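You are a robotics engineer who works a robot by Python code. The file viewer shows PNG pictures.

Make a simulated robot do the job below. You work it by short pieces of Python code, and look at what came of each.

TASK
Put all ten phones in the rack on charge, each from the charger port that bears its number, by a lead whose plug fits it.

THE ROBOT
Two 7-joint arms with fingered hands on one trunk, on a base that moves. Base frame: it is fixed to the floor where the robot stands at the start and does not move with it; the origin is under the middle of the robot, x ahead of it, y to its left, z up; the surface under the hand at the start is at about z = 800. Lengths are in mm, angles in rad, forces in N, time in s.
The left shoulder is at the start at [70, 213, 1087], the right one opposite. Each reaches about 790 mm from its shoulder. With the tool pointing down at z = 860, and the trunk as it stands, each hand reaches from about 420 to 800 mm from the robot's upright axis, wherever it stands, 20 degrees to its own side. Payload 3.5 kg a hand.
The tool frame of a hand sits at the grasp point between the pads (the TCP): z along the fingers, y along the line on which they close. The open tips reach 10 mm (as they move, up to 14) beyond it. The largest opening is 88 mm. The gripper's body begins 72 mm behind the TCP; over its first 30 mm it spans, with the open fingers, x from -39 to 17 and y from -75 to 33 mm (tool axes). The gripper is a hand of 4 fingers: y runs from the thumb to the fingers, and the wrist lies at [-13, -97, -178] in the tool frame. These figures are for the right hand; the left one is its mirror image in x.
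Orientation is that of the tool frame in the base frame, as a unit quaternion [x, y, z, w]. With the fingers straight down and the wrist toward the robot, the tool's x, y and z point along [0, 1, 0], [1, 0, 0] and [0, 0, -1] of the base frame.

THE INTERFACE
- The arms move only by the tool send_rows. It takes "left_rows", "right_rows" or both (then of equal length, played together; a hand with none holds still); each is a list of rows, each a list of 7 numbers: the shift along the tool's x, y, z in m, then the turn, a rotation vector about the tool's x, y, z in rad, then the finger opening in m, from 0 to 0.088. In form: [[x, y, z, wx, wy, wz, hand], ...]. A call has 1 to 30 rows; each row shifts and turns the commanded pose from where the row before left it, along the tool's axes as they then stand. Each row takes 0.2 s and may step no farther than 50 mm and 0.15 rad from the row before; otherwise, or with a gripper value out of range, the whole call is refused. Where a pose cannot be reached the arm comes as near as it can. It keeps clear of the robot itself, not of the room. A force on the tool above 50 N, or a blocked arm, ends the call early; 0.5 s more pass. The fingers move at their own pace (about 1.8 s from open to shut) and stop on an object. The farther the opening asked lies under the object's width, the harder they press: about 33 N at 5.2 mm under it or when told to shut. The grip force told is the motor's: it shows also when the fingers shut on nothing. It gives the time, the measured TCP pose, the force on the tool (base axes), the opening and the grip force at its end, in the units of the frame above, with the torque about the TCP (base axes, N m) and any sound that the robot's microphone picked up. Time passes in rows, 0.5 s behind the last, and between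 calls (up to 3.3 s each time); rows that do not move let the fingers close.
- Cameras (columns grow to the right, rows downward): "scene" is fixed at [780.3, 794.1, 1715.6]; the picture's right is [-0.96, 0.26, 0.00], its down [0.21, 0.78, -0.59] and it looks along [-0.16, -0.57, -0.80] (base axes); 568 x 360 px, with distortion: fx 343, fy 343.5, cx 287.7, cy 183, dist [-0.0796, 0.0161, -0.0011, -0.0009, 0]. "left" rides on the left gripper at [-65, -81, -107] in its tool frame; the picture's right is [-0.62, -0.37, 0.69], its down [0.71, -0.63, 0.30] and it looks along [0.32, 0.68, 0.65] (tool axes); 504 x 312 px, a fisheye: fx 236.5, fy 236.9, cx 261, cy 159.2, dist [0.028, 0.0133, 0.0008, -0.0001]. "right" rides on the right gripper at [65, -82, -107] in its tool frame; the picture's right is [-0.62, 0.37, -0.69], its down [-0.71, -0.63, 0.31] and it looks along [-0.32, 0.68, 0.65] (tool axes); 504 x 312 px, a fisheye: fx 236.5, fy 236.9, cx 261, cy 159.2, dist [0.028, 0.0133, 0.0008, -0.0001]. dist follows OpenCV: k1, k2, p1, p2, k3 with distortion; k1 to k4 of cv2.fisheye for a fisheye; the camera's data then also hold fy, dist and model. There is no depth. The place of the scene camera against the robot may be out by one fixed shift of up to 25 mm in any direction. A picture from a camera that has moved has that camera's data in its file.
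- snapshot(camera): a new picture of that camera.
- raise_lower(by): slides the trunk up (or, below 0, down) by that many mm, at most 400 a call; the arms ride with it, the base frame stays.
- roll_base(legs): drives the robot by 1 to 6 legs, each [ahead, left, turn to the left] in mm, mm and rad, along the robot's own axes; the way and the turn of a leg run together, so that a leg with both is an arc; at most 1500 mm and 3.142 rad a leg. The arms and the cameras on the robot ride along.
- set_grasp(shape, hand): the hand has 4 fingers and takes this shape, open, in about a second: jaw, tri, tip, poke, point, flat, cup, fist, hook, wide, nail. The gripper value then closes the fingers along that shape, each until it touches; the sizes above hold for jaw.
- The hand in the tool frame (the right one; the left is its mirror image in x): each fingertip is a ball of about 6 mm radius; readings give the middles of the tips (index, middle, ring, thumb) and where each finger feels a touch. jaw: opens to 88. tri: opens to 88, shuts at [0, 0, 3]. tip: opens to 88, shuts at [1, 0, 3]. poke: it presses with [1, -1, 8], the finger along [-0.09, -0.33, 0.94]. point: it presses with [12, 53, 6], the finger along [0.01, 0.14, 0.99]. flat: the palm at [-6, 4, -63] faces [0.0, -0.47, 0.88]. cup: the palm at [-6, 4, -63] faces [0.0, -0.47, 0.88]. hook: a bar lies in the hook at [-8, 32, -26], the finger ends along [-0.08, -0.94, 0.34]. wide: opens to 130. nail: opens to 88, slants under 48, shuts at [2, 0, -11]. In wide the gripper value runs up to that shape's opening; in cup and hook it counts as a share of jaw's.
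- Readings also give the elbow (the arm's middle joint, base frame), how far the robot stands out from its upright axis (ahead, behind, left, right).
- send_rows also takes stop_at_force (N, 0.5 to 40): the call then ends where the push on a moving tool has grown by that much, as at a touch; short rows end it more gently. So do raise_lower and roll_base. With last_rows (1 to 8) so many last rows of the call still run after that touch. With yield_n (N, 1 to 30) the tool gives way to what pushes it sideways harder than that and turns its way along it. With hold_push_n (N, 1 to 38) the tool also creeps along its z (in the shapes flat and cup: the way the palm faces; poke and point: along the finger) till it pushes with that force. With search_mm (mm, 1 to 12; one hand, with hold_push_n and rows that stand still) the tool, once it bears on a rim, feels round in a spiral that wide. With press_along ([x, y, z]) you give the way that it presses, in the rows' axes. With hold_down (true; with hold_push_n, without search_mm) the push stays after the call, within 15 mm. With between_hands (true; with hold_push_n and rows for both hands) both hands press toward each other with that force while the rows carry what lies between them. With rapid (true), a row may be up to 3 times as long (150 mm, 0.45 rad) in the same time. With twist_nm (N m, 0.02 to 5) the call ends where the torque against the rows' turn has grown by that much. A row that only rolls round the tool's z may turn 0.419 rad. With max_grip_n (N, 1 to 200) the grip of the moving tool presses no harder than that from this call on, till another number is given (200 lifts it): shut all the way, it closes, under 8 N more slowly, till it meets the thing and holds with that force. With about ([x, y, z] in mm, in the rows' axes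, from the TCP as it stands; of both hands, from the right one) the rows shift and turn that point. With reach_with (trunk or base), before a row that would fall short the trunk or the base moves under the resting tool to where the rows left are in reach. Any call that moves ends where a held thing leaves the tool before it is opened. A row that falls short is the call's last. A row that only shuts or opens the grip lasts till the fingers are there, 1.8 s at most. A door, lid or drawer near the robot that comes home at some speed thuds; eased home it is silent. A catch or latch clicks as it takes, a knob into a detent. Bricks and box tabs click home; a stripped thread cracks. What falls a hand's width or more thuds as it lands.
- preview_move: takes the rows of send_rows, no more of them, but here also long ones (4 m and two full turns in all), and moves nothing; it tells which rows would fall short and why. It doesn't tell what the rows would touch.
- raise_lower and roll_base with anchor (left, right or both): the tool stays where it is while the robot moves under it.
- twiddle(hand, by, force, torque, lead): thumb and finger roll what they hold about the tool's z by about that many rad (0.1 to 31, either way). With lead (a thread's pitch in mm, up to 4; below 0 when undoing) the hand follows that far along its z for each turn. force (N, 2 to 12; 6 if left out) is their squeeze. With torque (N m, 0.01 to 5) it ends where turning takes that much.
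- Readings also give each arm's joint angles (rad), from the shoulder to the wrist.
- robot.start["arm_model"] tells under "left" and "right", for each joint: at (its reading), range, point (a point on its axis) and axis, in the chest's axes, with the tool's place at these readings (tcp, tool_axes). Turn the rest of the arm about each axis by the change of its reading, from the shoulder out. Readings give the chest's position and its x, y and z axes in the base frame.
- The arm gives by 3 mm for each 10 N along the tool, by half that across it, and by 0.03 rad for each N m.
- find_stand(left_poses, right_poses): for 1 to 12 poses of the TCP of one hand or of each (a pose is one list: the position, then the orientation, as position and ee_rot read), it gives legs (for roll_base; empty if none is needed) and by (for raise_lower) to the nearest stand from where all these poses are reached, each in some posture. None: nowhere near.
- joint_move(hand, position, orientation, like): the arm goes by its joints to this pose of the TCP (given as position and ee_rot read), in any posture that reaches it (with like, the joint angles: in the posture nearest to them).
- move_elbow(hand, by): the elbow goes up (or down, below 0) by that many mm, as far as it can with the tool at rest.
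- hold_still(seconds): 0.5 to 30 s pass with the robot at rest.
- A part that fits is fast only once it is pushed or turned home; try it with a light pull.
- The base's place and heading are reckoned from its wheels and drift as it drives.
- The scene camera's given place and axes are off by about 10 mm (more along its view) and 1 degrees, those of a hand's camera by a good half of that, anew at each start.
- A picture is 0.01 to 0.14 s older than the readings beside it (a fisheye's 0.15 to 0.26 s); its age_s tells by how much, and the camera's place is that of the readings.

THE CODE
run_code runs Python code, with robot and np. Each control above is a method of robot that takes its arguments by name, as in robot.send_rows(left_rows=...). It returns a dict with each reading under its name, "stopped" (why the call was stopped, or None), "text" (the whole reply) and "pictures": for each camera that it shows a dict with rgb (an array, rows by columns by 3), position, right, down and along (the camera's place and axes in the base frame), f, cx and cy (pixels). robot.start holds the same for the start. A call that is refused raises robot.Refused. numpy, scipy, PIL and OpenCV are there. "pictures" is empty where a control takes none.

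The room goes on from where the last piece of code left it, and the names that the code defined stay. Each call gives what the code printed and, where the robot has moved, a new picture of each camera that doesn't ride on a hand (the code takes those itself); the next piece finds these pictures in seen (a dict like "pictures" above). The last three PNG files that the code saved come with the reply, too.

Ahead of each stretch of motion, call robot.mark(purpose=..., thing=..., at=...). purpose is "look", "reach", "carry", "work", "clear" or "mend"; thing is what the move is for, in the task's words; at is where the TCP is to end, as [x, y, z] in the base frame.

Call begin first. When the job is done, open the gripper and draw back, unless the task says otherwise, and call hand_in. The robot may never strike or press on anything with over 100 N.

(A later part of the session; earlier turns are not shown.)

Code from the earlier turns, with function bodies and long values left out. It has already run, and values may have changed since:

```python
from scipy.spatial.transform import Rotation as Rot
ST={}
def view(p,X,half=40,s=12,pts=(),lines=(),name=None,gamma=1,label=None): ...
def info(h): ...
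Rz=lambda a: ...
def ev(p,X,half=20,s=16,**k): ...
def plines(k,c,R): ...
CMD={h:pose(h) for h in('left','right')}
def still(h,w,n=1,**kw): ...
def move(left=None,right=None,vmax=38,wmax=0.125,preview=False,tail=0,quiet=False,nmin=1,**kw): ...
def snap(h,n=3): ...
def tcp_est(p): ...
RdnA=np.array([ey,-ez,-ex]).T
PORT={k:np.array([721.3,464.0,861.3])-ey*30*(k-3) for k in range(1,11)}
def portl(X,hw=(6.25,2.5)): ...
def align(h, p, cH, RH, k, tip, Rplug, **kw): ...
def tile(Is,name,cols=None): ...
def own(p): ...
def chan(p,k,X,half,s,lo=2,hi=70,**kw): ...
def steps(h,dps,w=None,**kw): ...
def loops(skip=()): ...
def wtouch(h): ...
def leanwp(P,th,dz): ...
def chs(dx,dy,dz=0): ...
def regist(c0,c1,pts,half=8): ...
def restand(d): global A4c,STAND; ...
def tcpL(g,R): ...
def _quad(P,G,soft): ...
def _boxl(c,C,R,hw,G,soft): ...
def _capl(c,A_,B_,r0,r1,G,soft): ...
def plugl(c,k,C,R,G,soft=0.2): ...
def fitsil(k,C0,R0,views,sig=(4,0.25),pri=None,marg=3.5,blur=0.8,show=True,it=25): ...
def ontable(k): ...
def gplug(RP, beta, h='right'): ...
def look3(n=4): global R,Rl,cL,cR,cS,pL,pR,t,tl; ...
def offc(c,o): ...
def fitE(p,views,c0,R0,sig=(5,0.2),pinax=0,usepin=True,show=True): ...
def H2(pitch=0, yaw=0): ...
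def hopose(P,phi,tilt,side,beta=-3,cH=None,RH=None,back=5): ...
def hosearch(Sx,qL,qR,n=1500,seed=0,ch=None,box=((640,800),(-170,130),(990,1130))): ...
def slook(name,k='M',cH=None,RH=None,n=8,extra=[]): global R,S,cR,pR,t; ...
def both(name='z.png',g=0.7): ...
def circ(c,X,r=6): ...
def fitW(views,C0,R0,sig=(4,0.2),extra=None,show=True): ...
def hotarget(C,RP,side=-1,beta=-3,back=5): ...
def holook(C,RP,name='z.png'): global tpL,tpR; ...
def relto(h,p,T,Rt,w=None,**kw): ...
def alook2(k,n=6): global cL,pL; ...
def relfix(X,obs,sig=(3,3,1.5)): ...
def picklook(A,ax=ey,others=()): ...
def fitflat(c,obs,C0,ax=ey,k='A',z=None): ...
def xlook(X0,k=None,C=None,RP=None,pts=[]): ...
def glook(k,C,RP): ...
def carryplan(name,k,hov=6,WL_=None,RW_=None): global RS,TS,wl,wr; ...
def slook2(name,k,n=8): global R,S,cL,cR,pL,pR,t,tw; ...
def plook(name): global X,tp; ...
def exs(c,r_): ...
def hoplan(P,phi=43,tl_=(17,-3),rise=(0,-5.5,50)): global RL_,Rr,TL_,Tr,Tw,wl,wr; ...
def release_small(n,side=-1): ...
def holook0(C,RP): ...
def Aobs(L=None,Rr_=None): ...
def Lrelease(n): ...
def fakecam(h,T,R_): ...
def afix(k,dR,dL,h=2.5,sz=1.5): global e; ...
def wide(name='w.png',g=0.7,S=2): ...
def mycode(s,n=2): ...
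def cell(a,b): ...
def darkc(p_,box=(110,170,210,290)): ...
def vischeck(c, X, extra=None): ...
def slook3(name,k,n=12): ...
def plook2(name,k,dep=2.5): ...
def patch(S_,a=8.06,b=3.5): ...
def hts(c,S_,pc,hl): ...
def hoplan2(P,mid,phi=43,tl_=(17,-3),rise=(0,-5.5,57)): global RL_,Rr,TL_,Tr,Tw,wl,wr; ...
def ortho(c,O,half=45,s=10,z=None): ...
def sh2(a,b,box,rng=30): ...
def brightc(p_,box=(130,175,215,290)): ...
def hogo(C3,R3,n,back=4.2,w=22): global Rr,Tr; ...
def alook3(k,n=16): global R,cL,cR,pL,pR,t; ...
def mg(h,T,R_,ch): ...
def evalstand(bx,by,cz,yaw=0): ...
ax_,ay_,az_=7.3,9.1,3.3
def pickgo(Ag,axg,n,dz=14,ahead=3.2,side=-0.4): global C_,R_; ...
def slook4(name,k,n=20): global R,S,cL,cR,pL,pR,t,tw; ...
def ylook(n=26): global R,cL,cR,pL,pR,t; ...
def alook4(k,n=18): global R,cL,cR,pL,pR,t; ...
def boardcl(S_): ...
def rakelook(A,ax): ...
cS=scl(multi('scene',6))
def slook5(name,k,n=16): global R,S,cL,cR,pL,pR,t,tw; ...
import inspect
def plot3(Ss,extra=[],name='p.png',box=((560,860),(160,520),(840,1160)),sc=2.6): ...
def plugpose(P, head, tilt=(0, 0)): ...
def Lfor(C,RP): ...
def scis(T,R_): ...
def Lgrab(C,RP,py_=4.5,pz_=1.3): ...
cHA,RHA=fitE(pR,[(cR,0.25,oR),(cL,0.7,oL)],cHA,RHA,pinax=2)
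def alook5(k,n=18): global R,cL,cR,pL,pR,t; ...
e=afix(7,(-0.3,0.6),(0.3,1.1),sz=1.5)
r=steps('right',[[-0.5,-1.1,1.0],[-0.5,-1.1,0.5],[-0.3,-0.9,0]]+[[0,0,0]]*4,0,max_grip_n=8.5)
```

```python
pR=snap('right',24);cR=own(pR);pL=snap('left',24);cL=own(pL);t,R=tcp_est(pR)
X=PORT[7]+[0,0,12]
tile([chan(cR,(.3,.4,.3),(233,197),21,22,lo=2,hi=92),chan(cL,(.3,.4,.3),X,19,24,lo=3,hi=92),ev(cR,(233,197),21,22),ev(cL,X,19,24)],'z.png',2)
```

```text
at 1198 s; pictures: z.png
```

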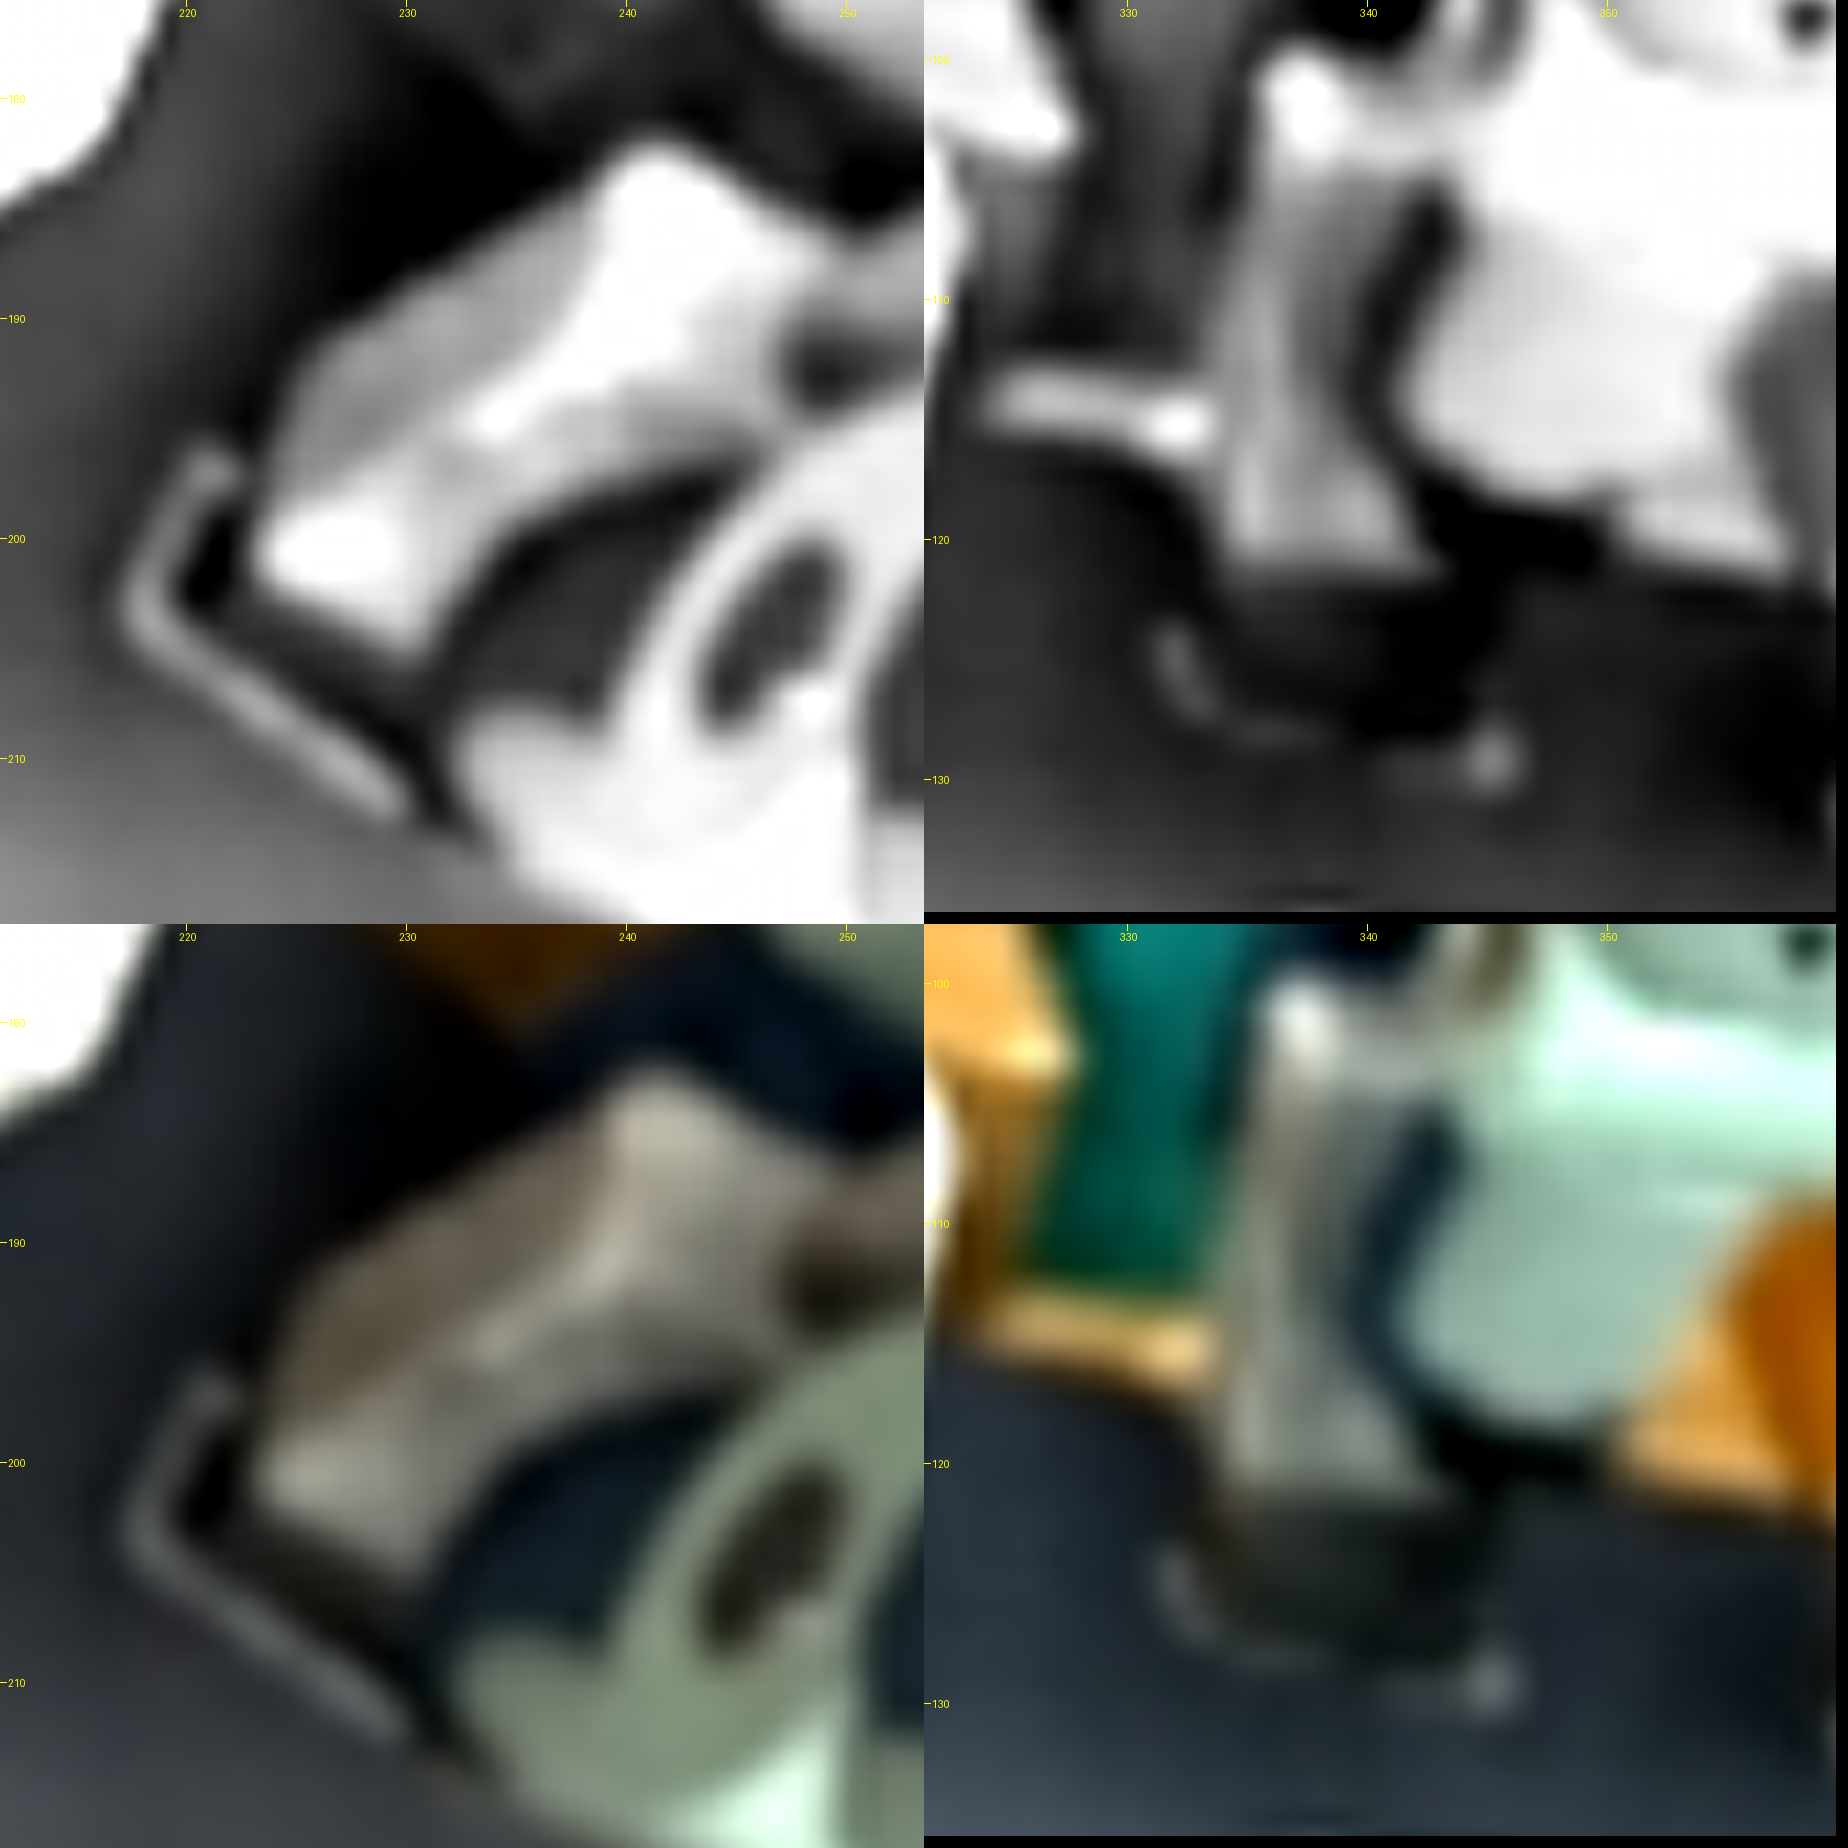

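```python
dR=np.array([-0.3,0.0]);dL=np.array([0.5,-0.6])
oR=Aobs({'+b-':(241,181.5),'+b+':(239,190.7),'+f+':(222.7,201.7),'+f-':(224.7,191.7)})+[((ax_,ay_,az_),(-ax_,ay_,az_),(229.5,205.3)),((ax_,-ay_,-az_),(-ax_,-ay_,-az_),(248,185.8))]
oL=Aobs({'+b-':(335.8,99.3),'+b+':(337.7,103.3),'+f+':(334.3,121.3)})+[((ax_,ay_,az_),(-ax_,ay_,az_),(342,121.7)),((ax_,ay_,-az_),(ax_,-ay_,-az_),(333.7,112))]
sh=lambda o,d:[e_[:-1]+(tuple(np.array(e_[-1])-d),) for e_ in o]
C6,R6=fitW([(cR,0.3,sh(oR,dR)),(cL,0.4,sh(oL,dL))],t+R@cHA,Rz(0.2)@R@RHA,sig=(5,0.3))
print('tip-port',C6+R6[:,1]*18.5-PORT[7],'rot',np.degrees(Rot.from_matrix(R6@RdnA.T).as_rotvec()))
tp=[t+R@np.array(ST['right_fingertips'][i]) for i in(0,3)];print([(R6.T@(x-C6)).round(1) for x in tp])
tile([ev(cR,(233,197),21,22,lines=plines('A',C6,R6)+[portl(PORT[7])]),ev(cL,X,19,24,lines=plines('A',C6,R6)+[portl(PORT[7])])],'z.png',2)
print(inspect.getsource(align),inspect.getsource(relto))
```

```text
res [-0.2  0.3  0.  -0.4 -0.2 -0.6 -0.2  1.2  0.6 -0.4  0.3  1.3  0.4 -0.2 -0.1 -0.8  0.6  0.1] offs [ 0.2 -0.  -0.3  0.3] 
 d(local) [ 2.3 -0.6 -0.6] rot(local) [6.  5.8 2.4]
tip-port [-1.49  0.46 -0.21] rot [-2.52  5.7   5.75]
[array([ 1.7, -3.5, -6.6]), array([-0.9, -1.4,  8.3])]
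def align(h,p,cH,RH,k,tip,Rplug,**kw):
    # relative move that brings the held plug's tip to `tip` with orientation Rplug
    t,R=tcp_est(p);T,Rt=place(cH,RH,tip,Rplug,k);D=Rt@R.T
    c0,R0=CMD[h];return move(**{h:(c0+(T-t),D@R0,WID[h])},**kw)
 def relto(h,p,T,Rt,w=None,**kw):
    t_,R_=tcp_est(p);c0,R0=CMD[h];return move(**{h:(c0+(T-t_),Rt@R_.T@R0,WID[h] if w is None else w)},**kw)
at 1198 s; pictures: z.png
```

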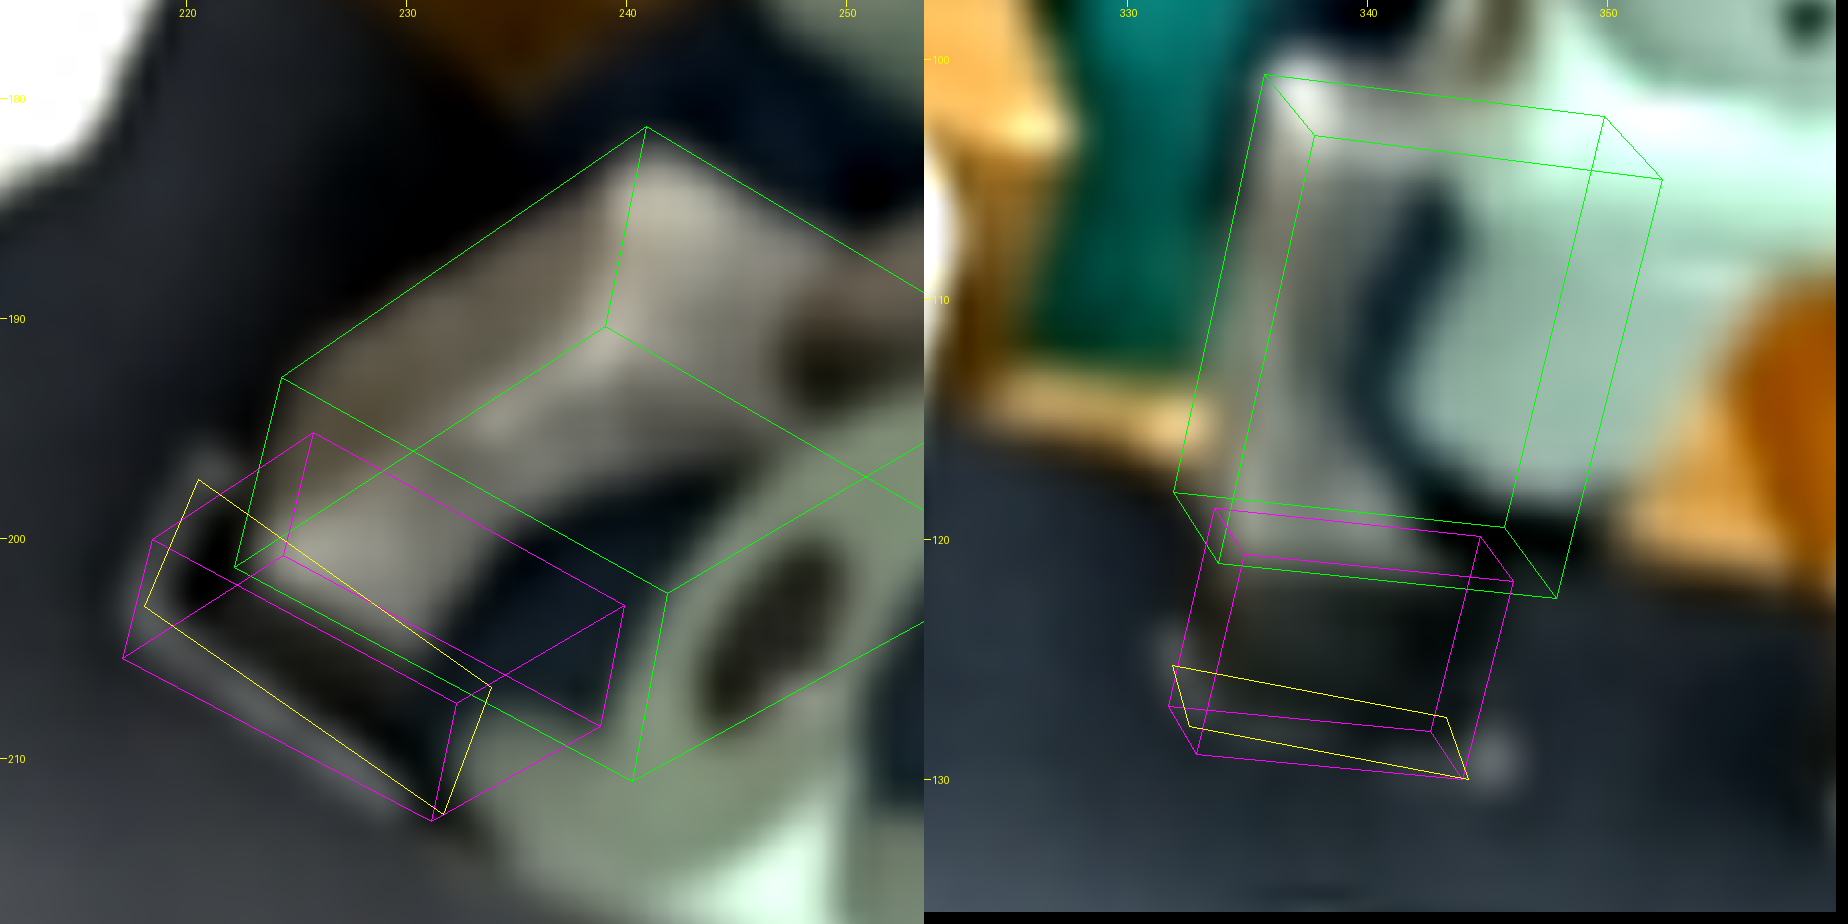

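```python
p0,R0=CMD['right'];piv=np.array([716.4,345.1,882.6]);Q=Rz(np.radians(-8.5))
print(p0)
r=move(right=[(p0+(Q@(t-piv)+piv-t)+[-1.9,-0.9,0.4],Q@R0,0)],nmin=5,tail=3,max_grip_n=8.5);print(r.get('heard'));info('right')
def alook6(k,n=16):
    global pR,cR,pL,cL,t,R
    pR=snap('right',n);cR=own(pR);pL=snap('left',n);cL=own(pL);t,R=tcp_est(pR);X=PORT[k]+[0,0,12];up=plines('A',PORT[k]+[0,0,17],RdnA)+[portl(PORT[k])]
    tile([ev(cR,(233,197),21,22),ev(cL,X,19,24),ev(cR,(233,197),21,22,lines=up),ev(cL,X,19,24,lines=up)],'z.png',2)
alook6(7)
```

```text
[716.  337.6 882.3]
t 1199.3 stopped=None
 right p=[714.1, 338.7, 886.9] F=[1.59, 1.67, 5.77] w=0.0 g=8.5 q=[ 2.07 -0.2   0.47  1.52  0.64  0.1   0.49]
   touch [[6.0, 1.8, 3.7], None, None, [0.6, -4.9, 2.9]]
  err right [0.7 2.1 4.2] [ 0.  -0.7 -0. ]
None
  tips [[6.6, 4.9, 4.0], [0.4, -9.4, 3.6]] mid [713.3 342.9 883.3] touch [[6.0, 1.8, 3.7], None, None, [0.6, -4.9, 2.9]]
at 1199 s; pictures: scene, z.png
```

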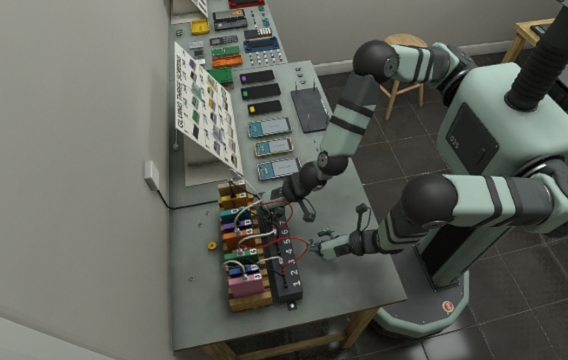

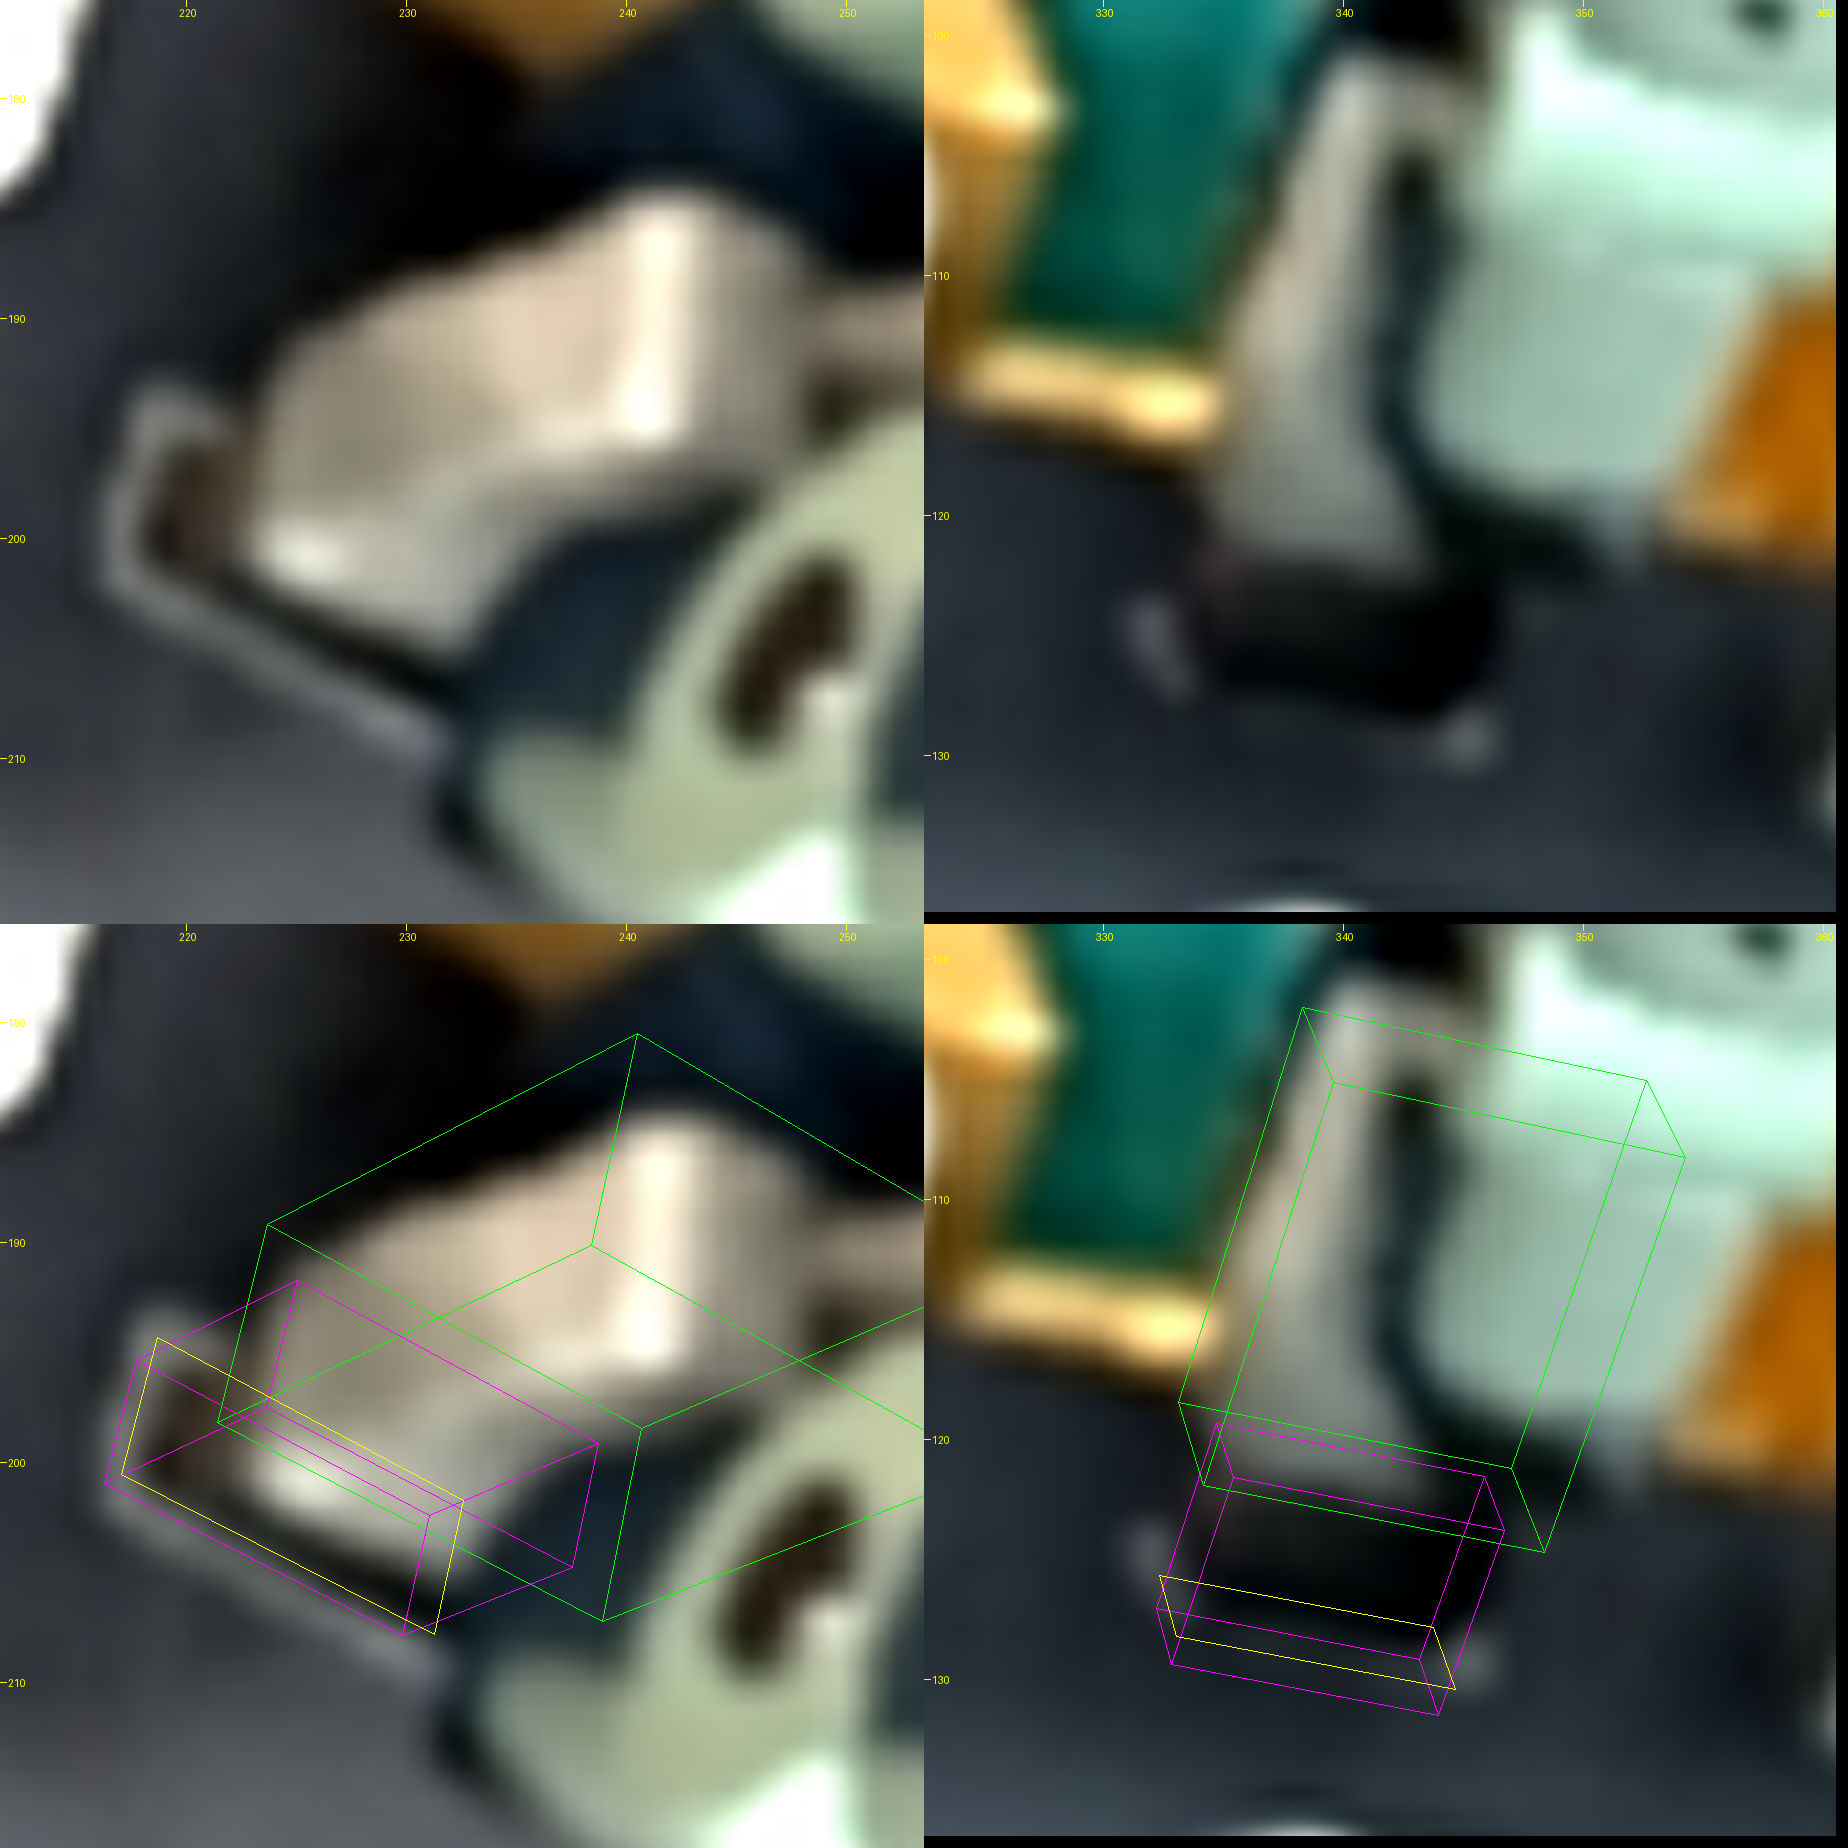

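```python
r=steps('right',[[0.5,0.3,0],[0.4,0.2,-0.6],[0,-0.1,-1.4],[0,-0.2,-1.5]]+[[0,0,0]]*3,0,max_grip_n=10);print(r.get('heard'));alook6(7)
```

```text
t 1200.8 stopped=None
 right p=[715.6, 340.8, 884.8] F=[2.15, 1.81, 8.09] w=0.0 g=10.1 q=[ 2.06 -0.21  0.46  1.5   0.64  0.09  0.48]
   touch [[1.8, 2.2, 3.8], None, None, [-1.8, -5.1, 3.6]]
  tips [[3.6, 5.3, 3.9], [-1.8, -8.8, 2.7]] mid [714.4 342.4 881.5] touch [[1.8, 2.2, 3.8], None, None, [-1.8, -5.1, 3.6]]
None
at 1201 s; pictures: scene, z.png
```

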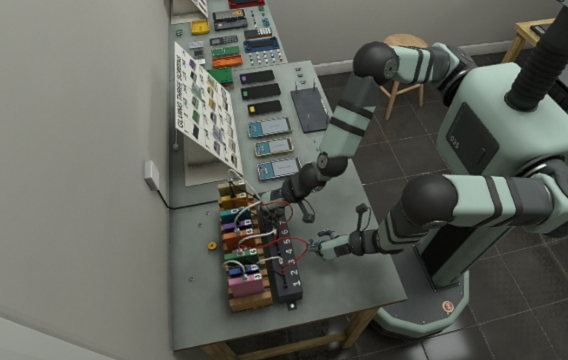

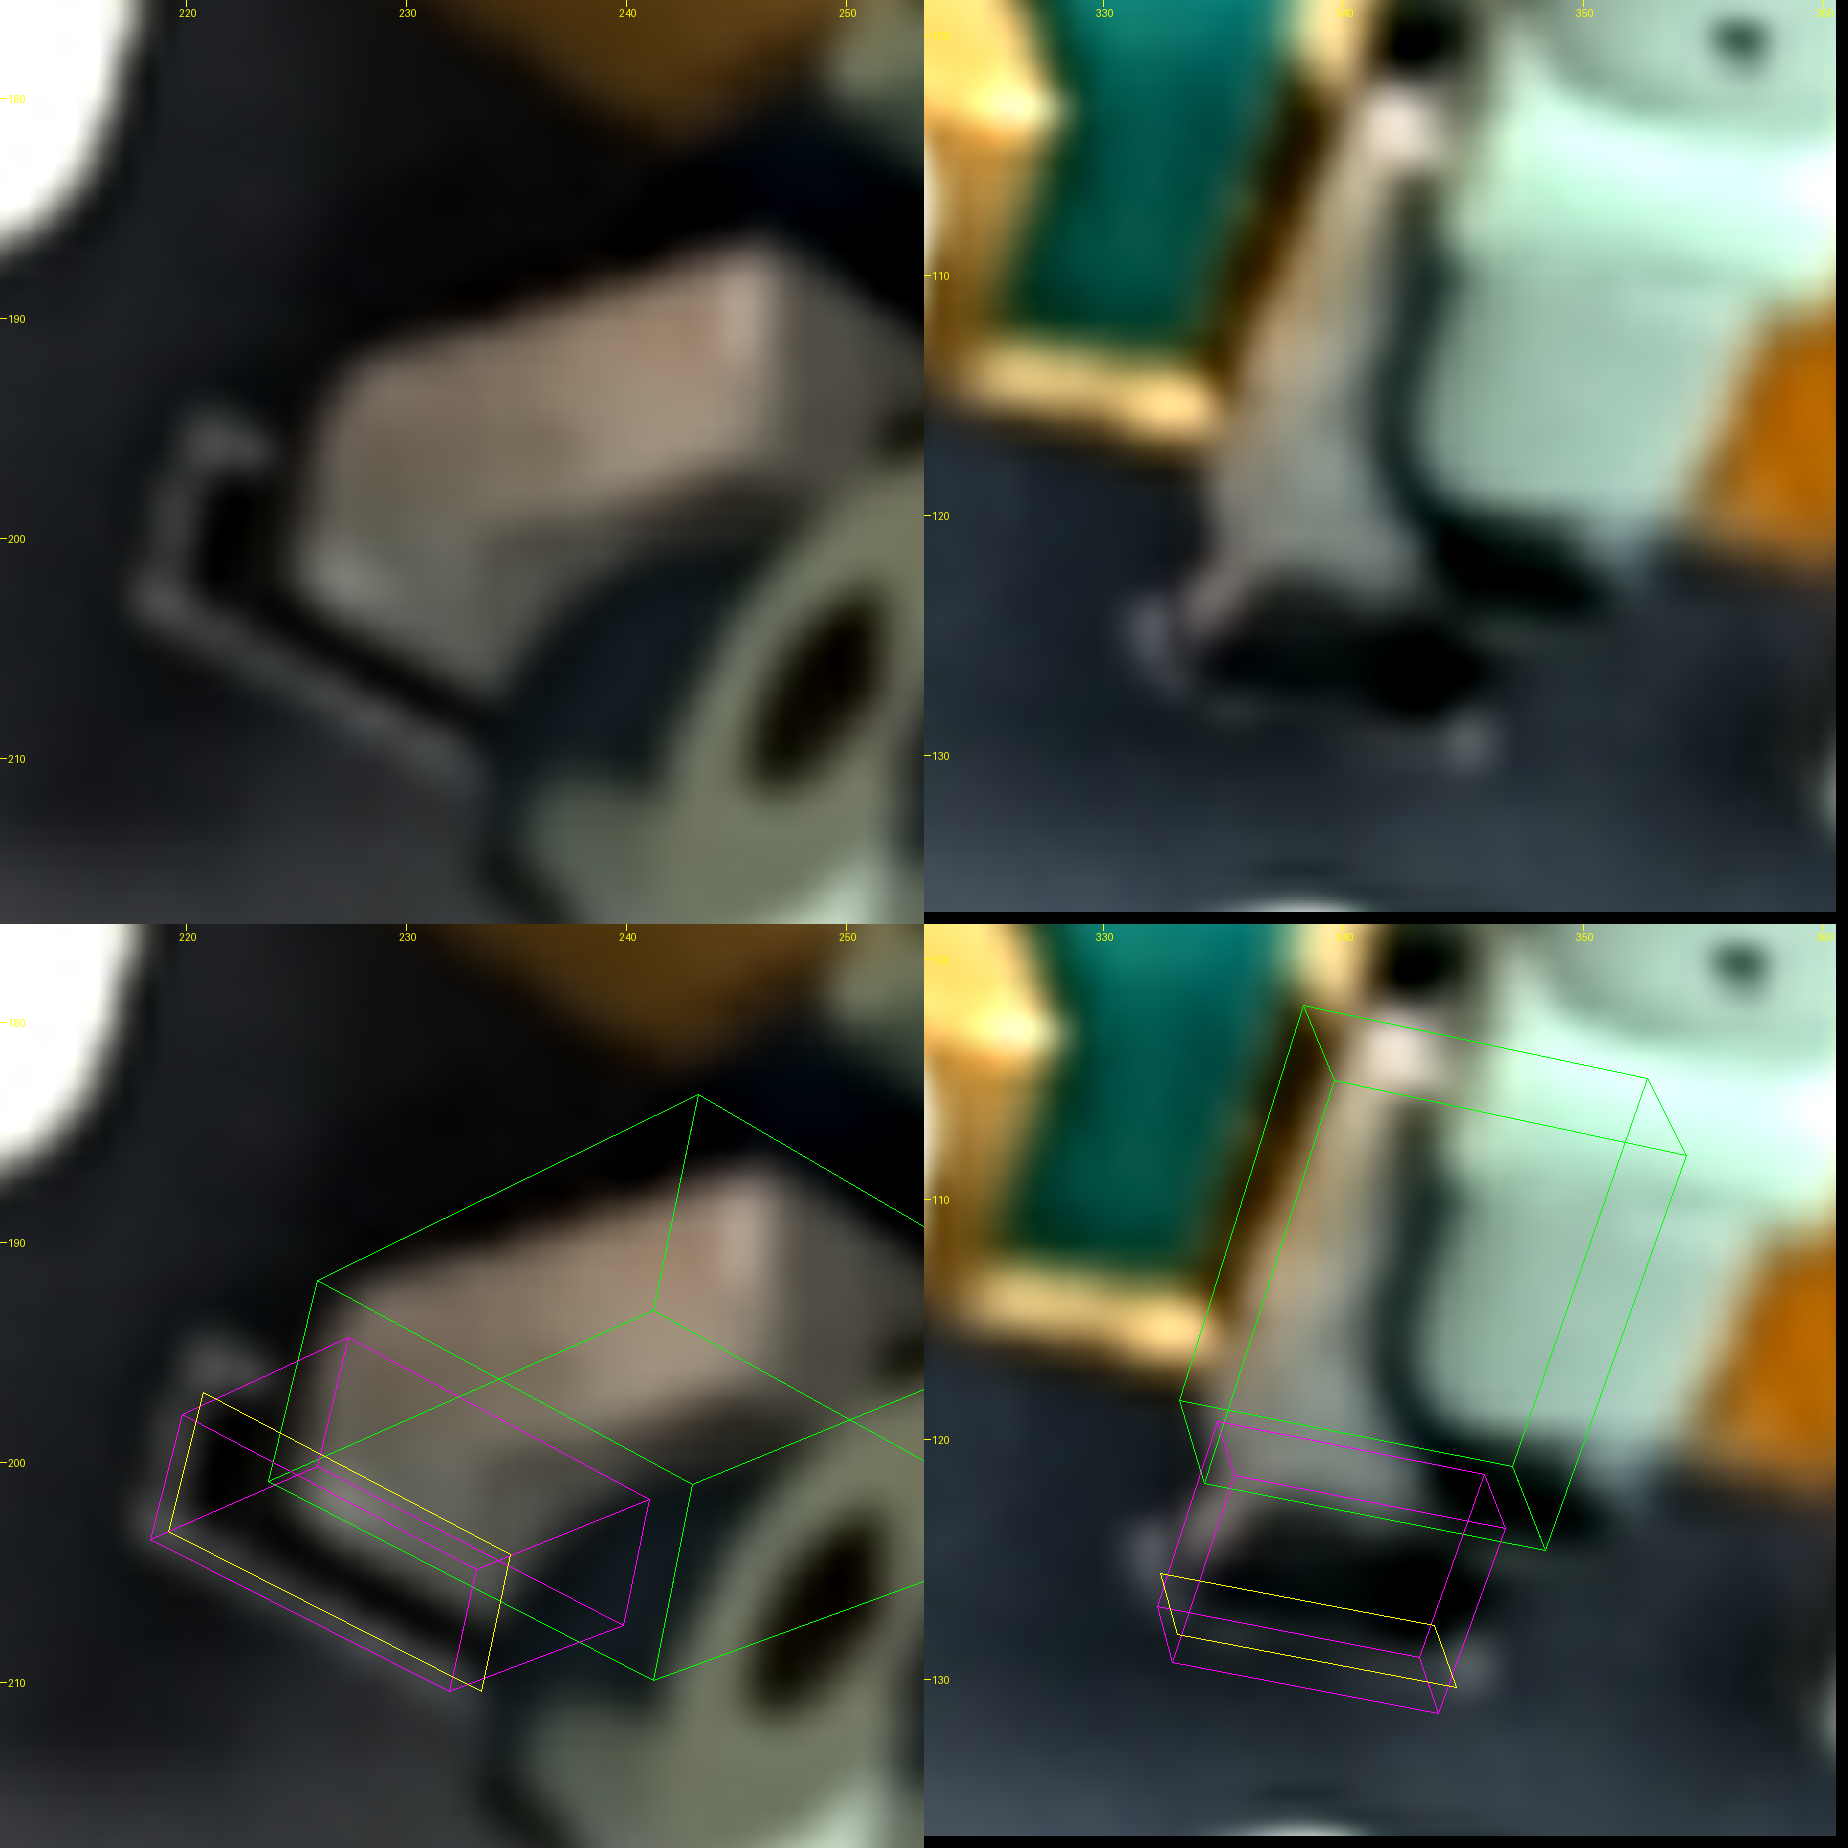

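```python
look3(12);print(ST['right_touch'],ST['right_fingertips'],ST['right_wrist_torque'],ST['right_contact_force'],ST['right_touch'])
tile([view(cL,(368,90),48,10,gamma=0.6),view(cR,(275,205),60,8,gamma=0.6),view(cS,(272,210),30,16,gamma=0.7),view(cL,(360,60),96,5,gamma=0.7)],'z.png',2)
```

```text
[[1.8, 2.2, 3.8], None, None, [-1.8, -5.1, 3.6]] [[3.6, 5.3, 3.9], [-7.2, -1.0, -50.1], [-20.2, -3.3, -55.2], [-1.8, -8.8, 2.7]] [0.0, -0.02, 0.03] [1.6, 1.0, 7.4] [[1.8, 2.2, 3.8], None, None, [-1.8, -5.1, 3.6]]
at 1201 s; pictures: z.png
```

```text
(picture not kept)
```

```python
r=steps('right',[[0.4,0.7,0],[0.4,0.7,0],[0.3,0.6,-0.3]]+[[0,0,0]]*3,0,max_grip_n=10);print(r.get('heard'));alook6(7)
```

```text
t 1202.1 stopped=None
 right p=[716.1, 341.5, 883.6] F=[0.39, 0.88, 8.36] w=0.0 g=9.5 q=[ 2.06 -0.22  0.46  1.49  0.65  0.08  0.48]
   touch [[2.1, 1.4, 4.3], None, None, [-1.3, -4.9, 2.9]]
  tips [[3.6, 5.3, 3.9], [-1.8, -8.8, 2.7]] mid [714.9 343.1 880.3] touch [[2.1, 1.4, 4.3], None, None, [-1.3, -4.9, 2.9]]
None
at 1202 s; pictures: scene, z.png
```

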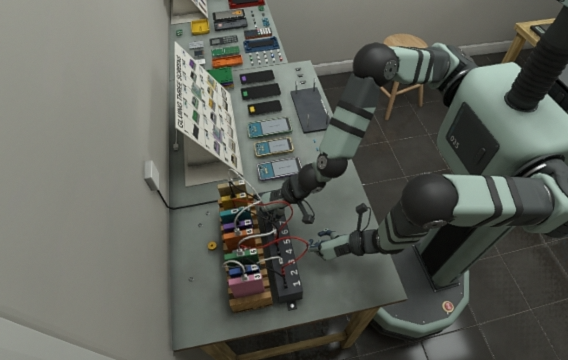

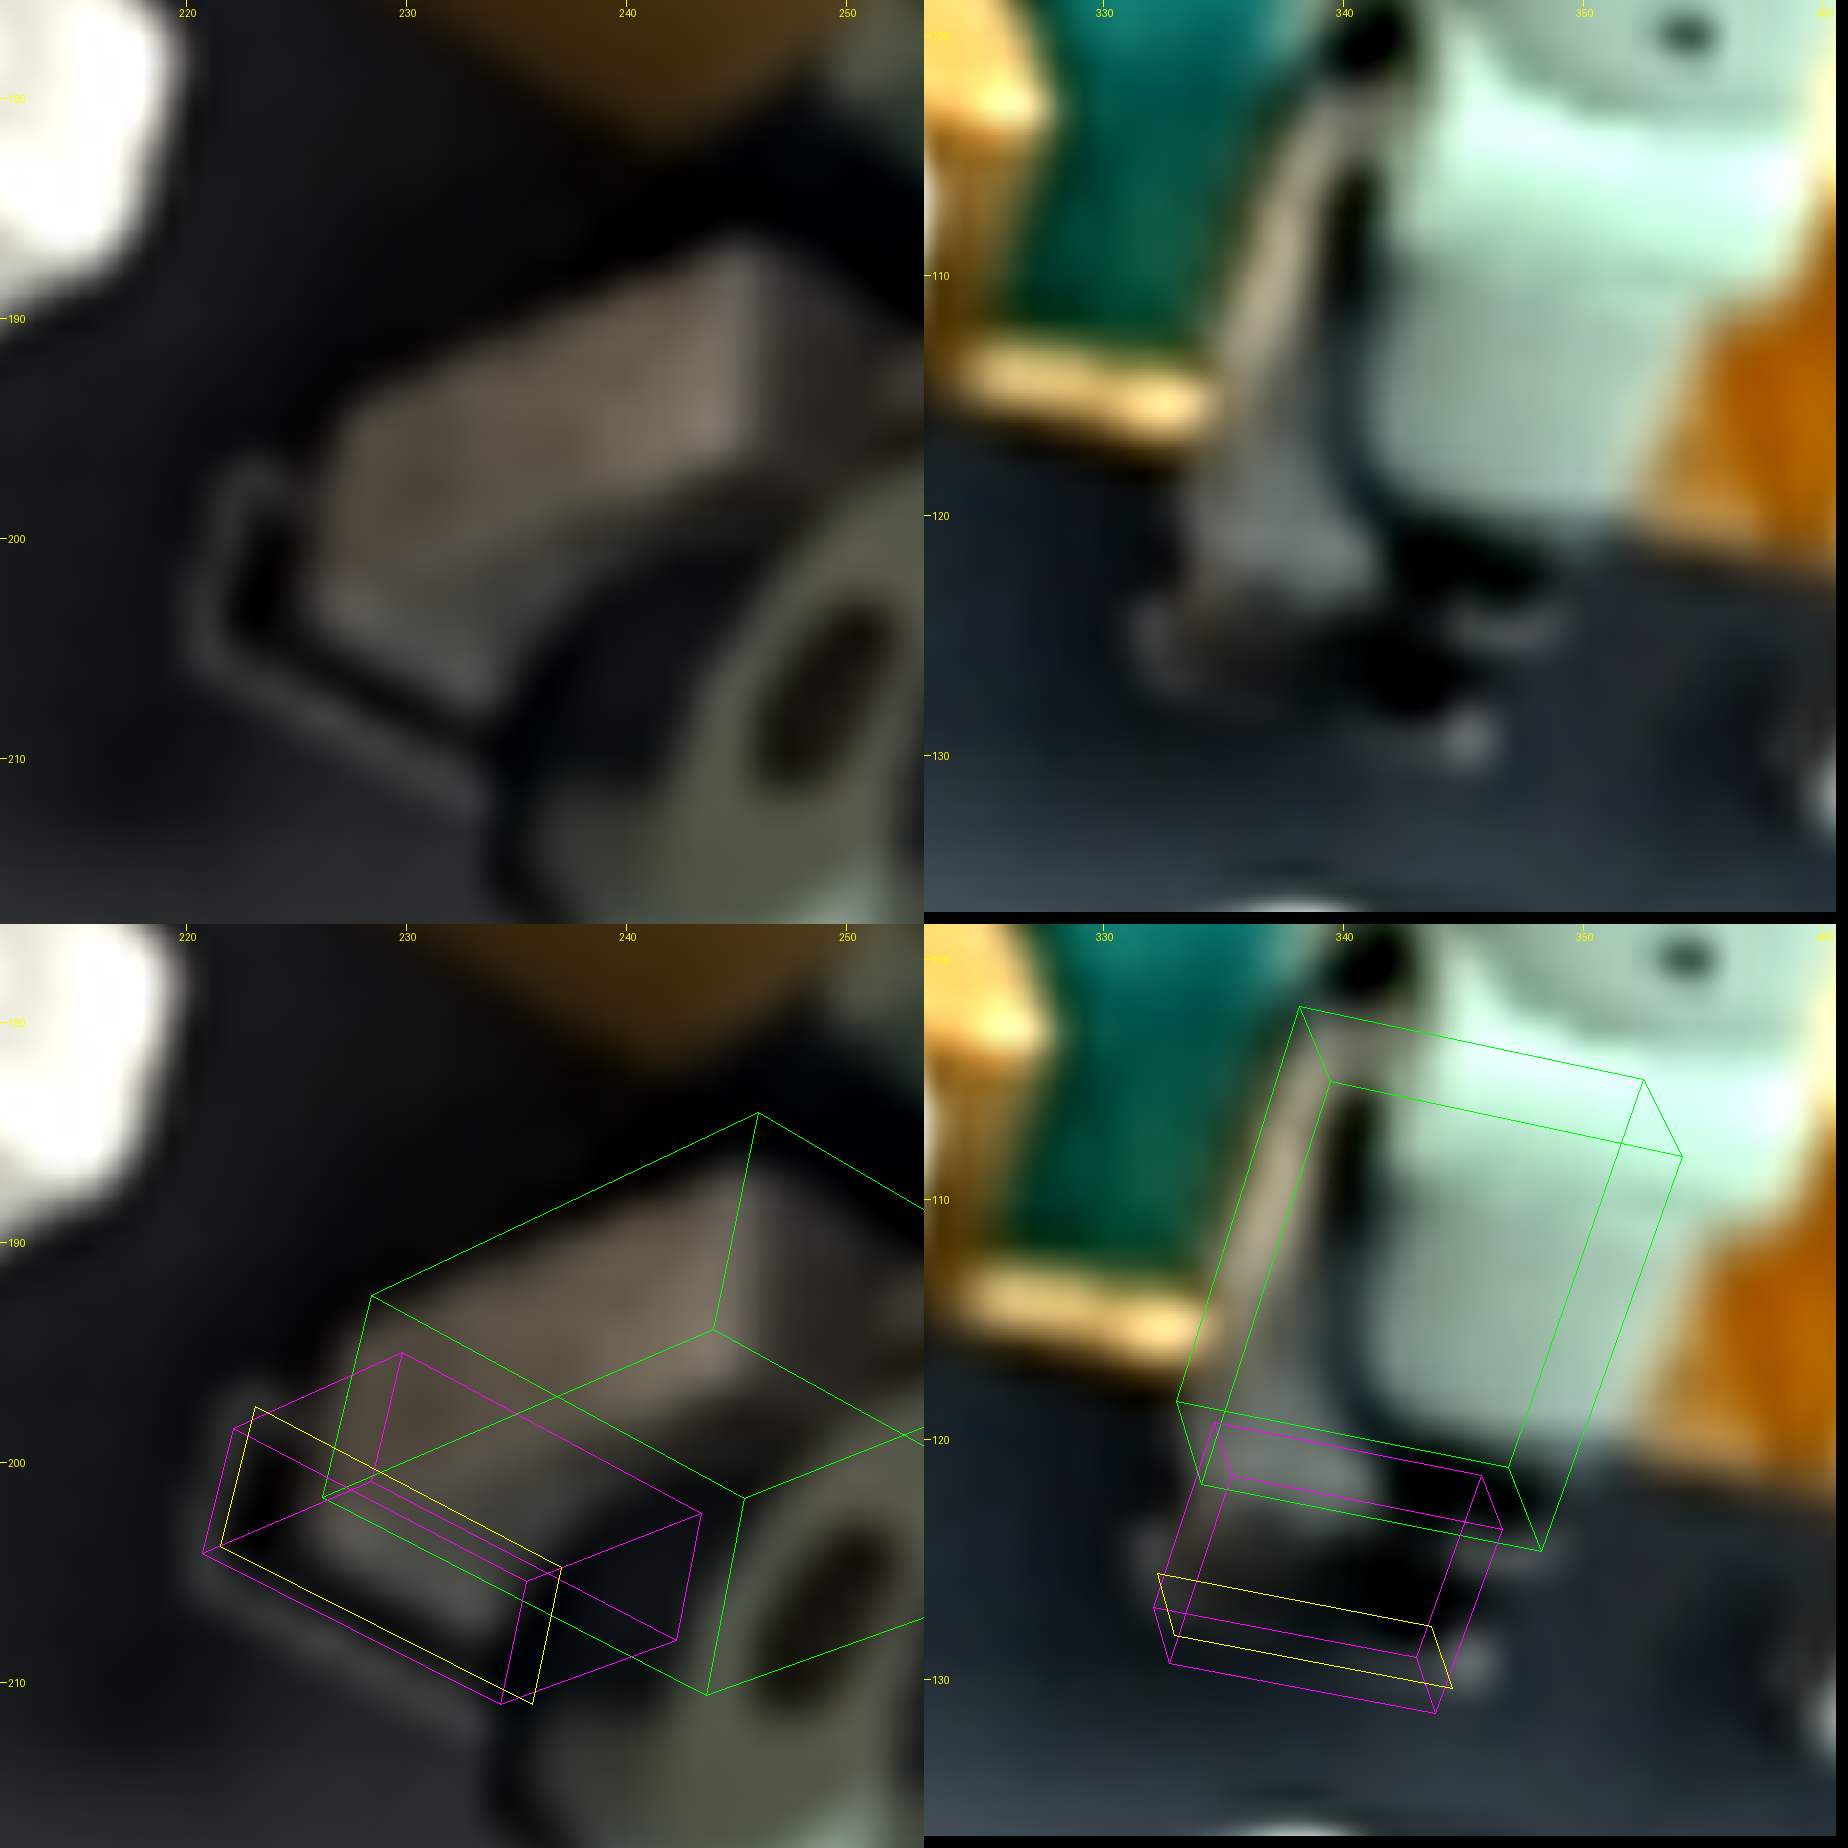

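```python
r=steps('right',[[0,0,-1.8]]*5+[[0,0,0]]*3,0,max_grip_n=12.5);print(r.get('heard'));alook6(7)
```

```text
t 1203.8 stopped=None
 right p=[717.4, 340.7, 877.7] F=[1.2, 2.02, 13.98] w=0.0 g=13.0 q=[ 2.04 -0.22  0.46  1.48  0.64  0.09  0.48]
   touch [[1.5, 1.9, 3.6], None, None, [-1.9, -5.4, 2.8]]
 heard: snap
  tips [[0.8, 4.6, 4.2], [-2.2, -8.9, 3.8]] mid [715.4 340.9 873.6] touch [[1.5, 1.9, 3.6], None, None, [-1.9, -5.4, 2.8]]
snap
at 1204 s; pictures: scene, z.png
```

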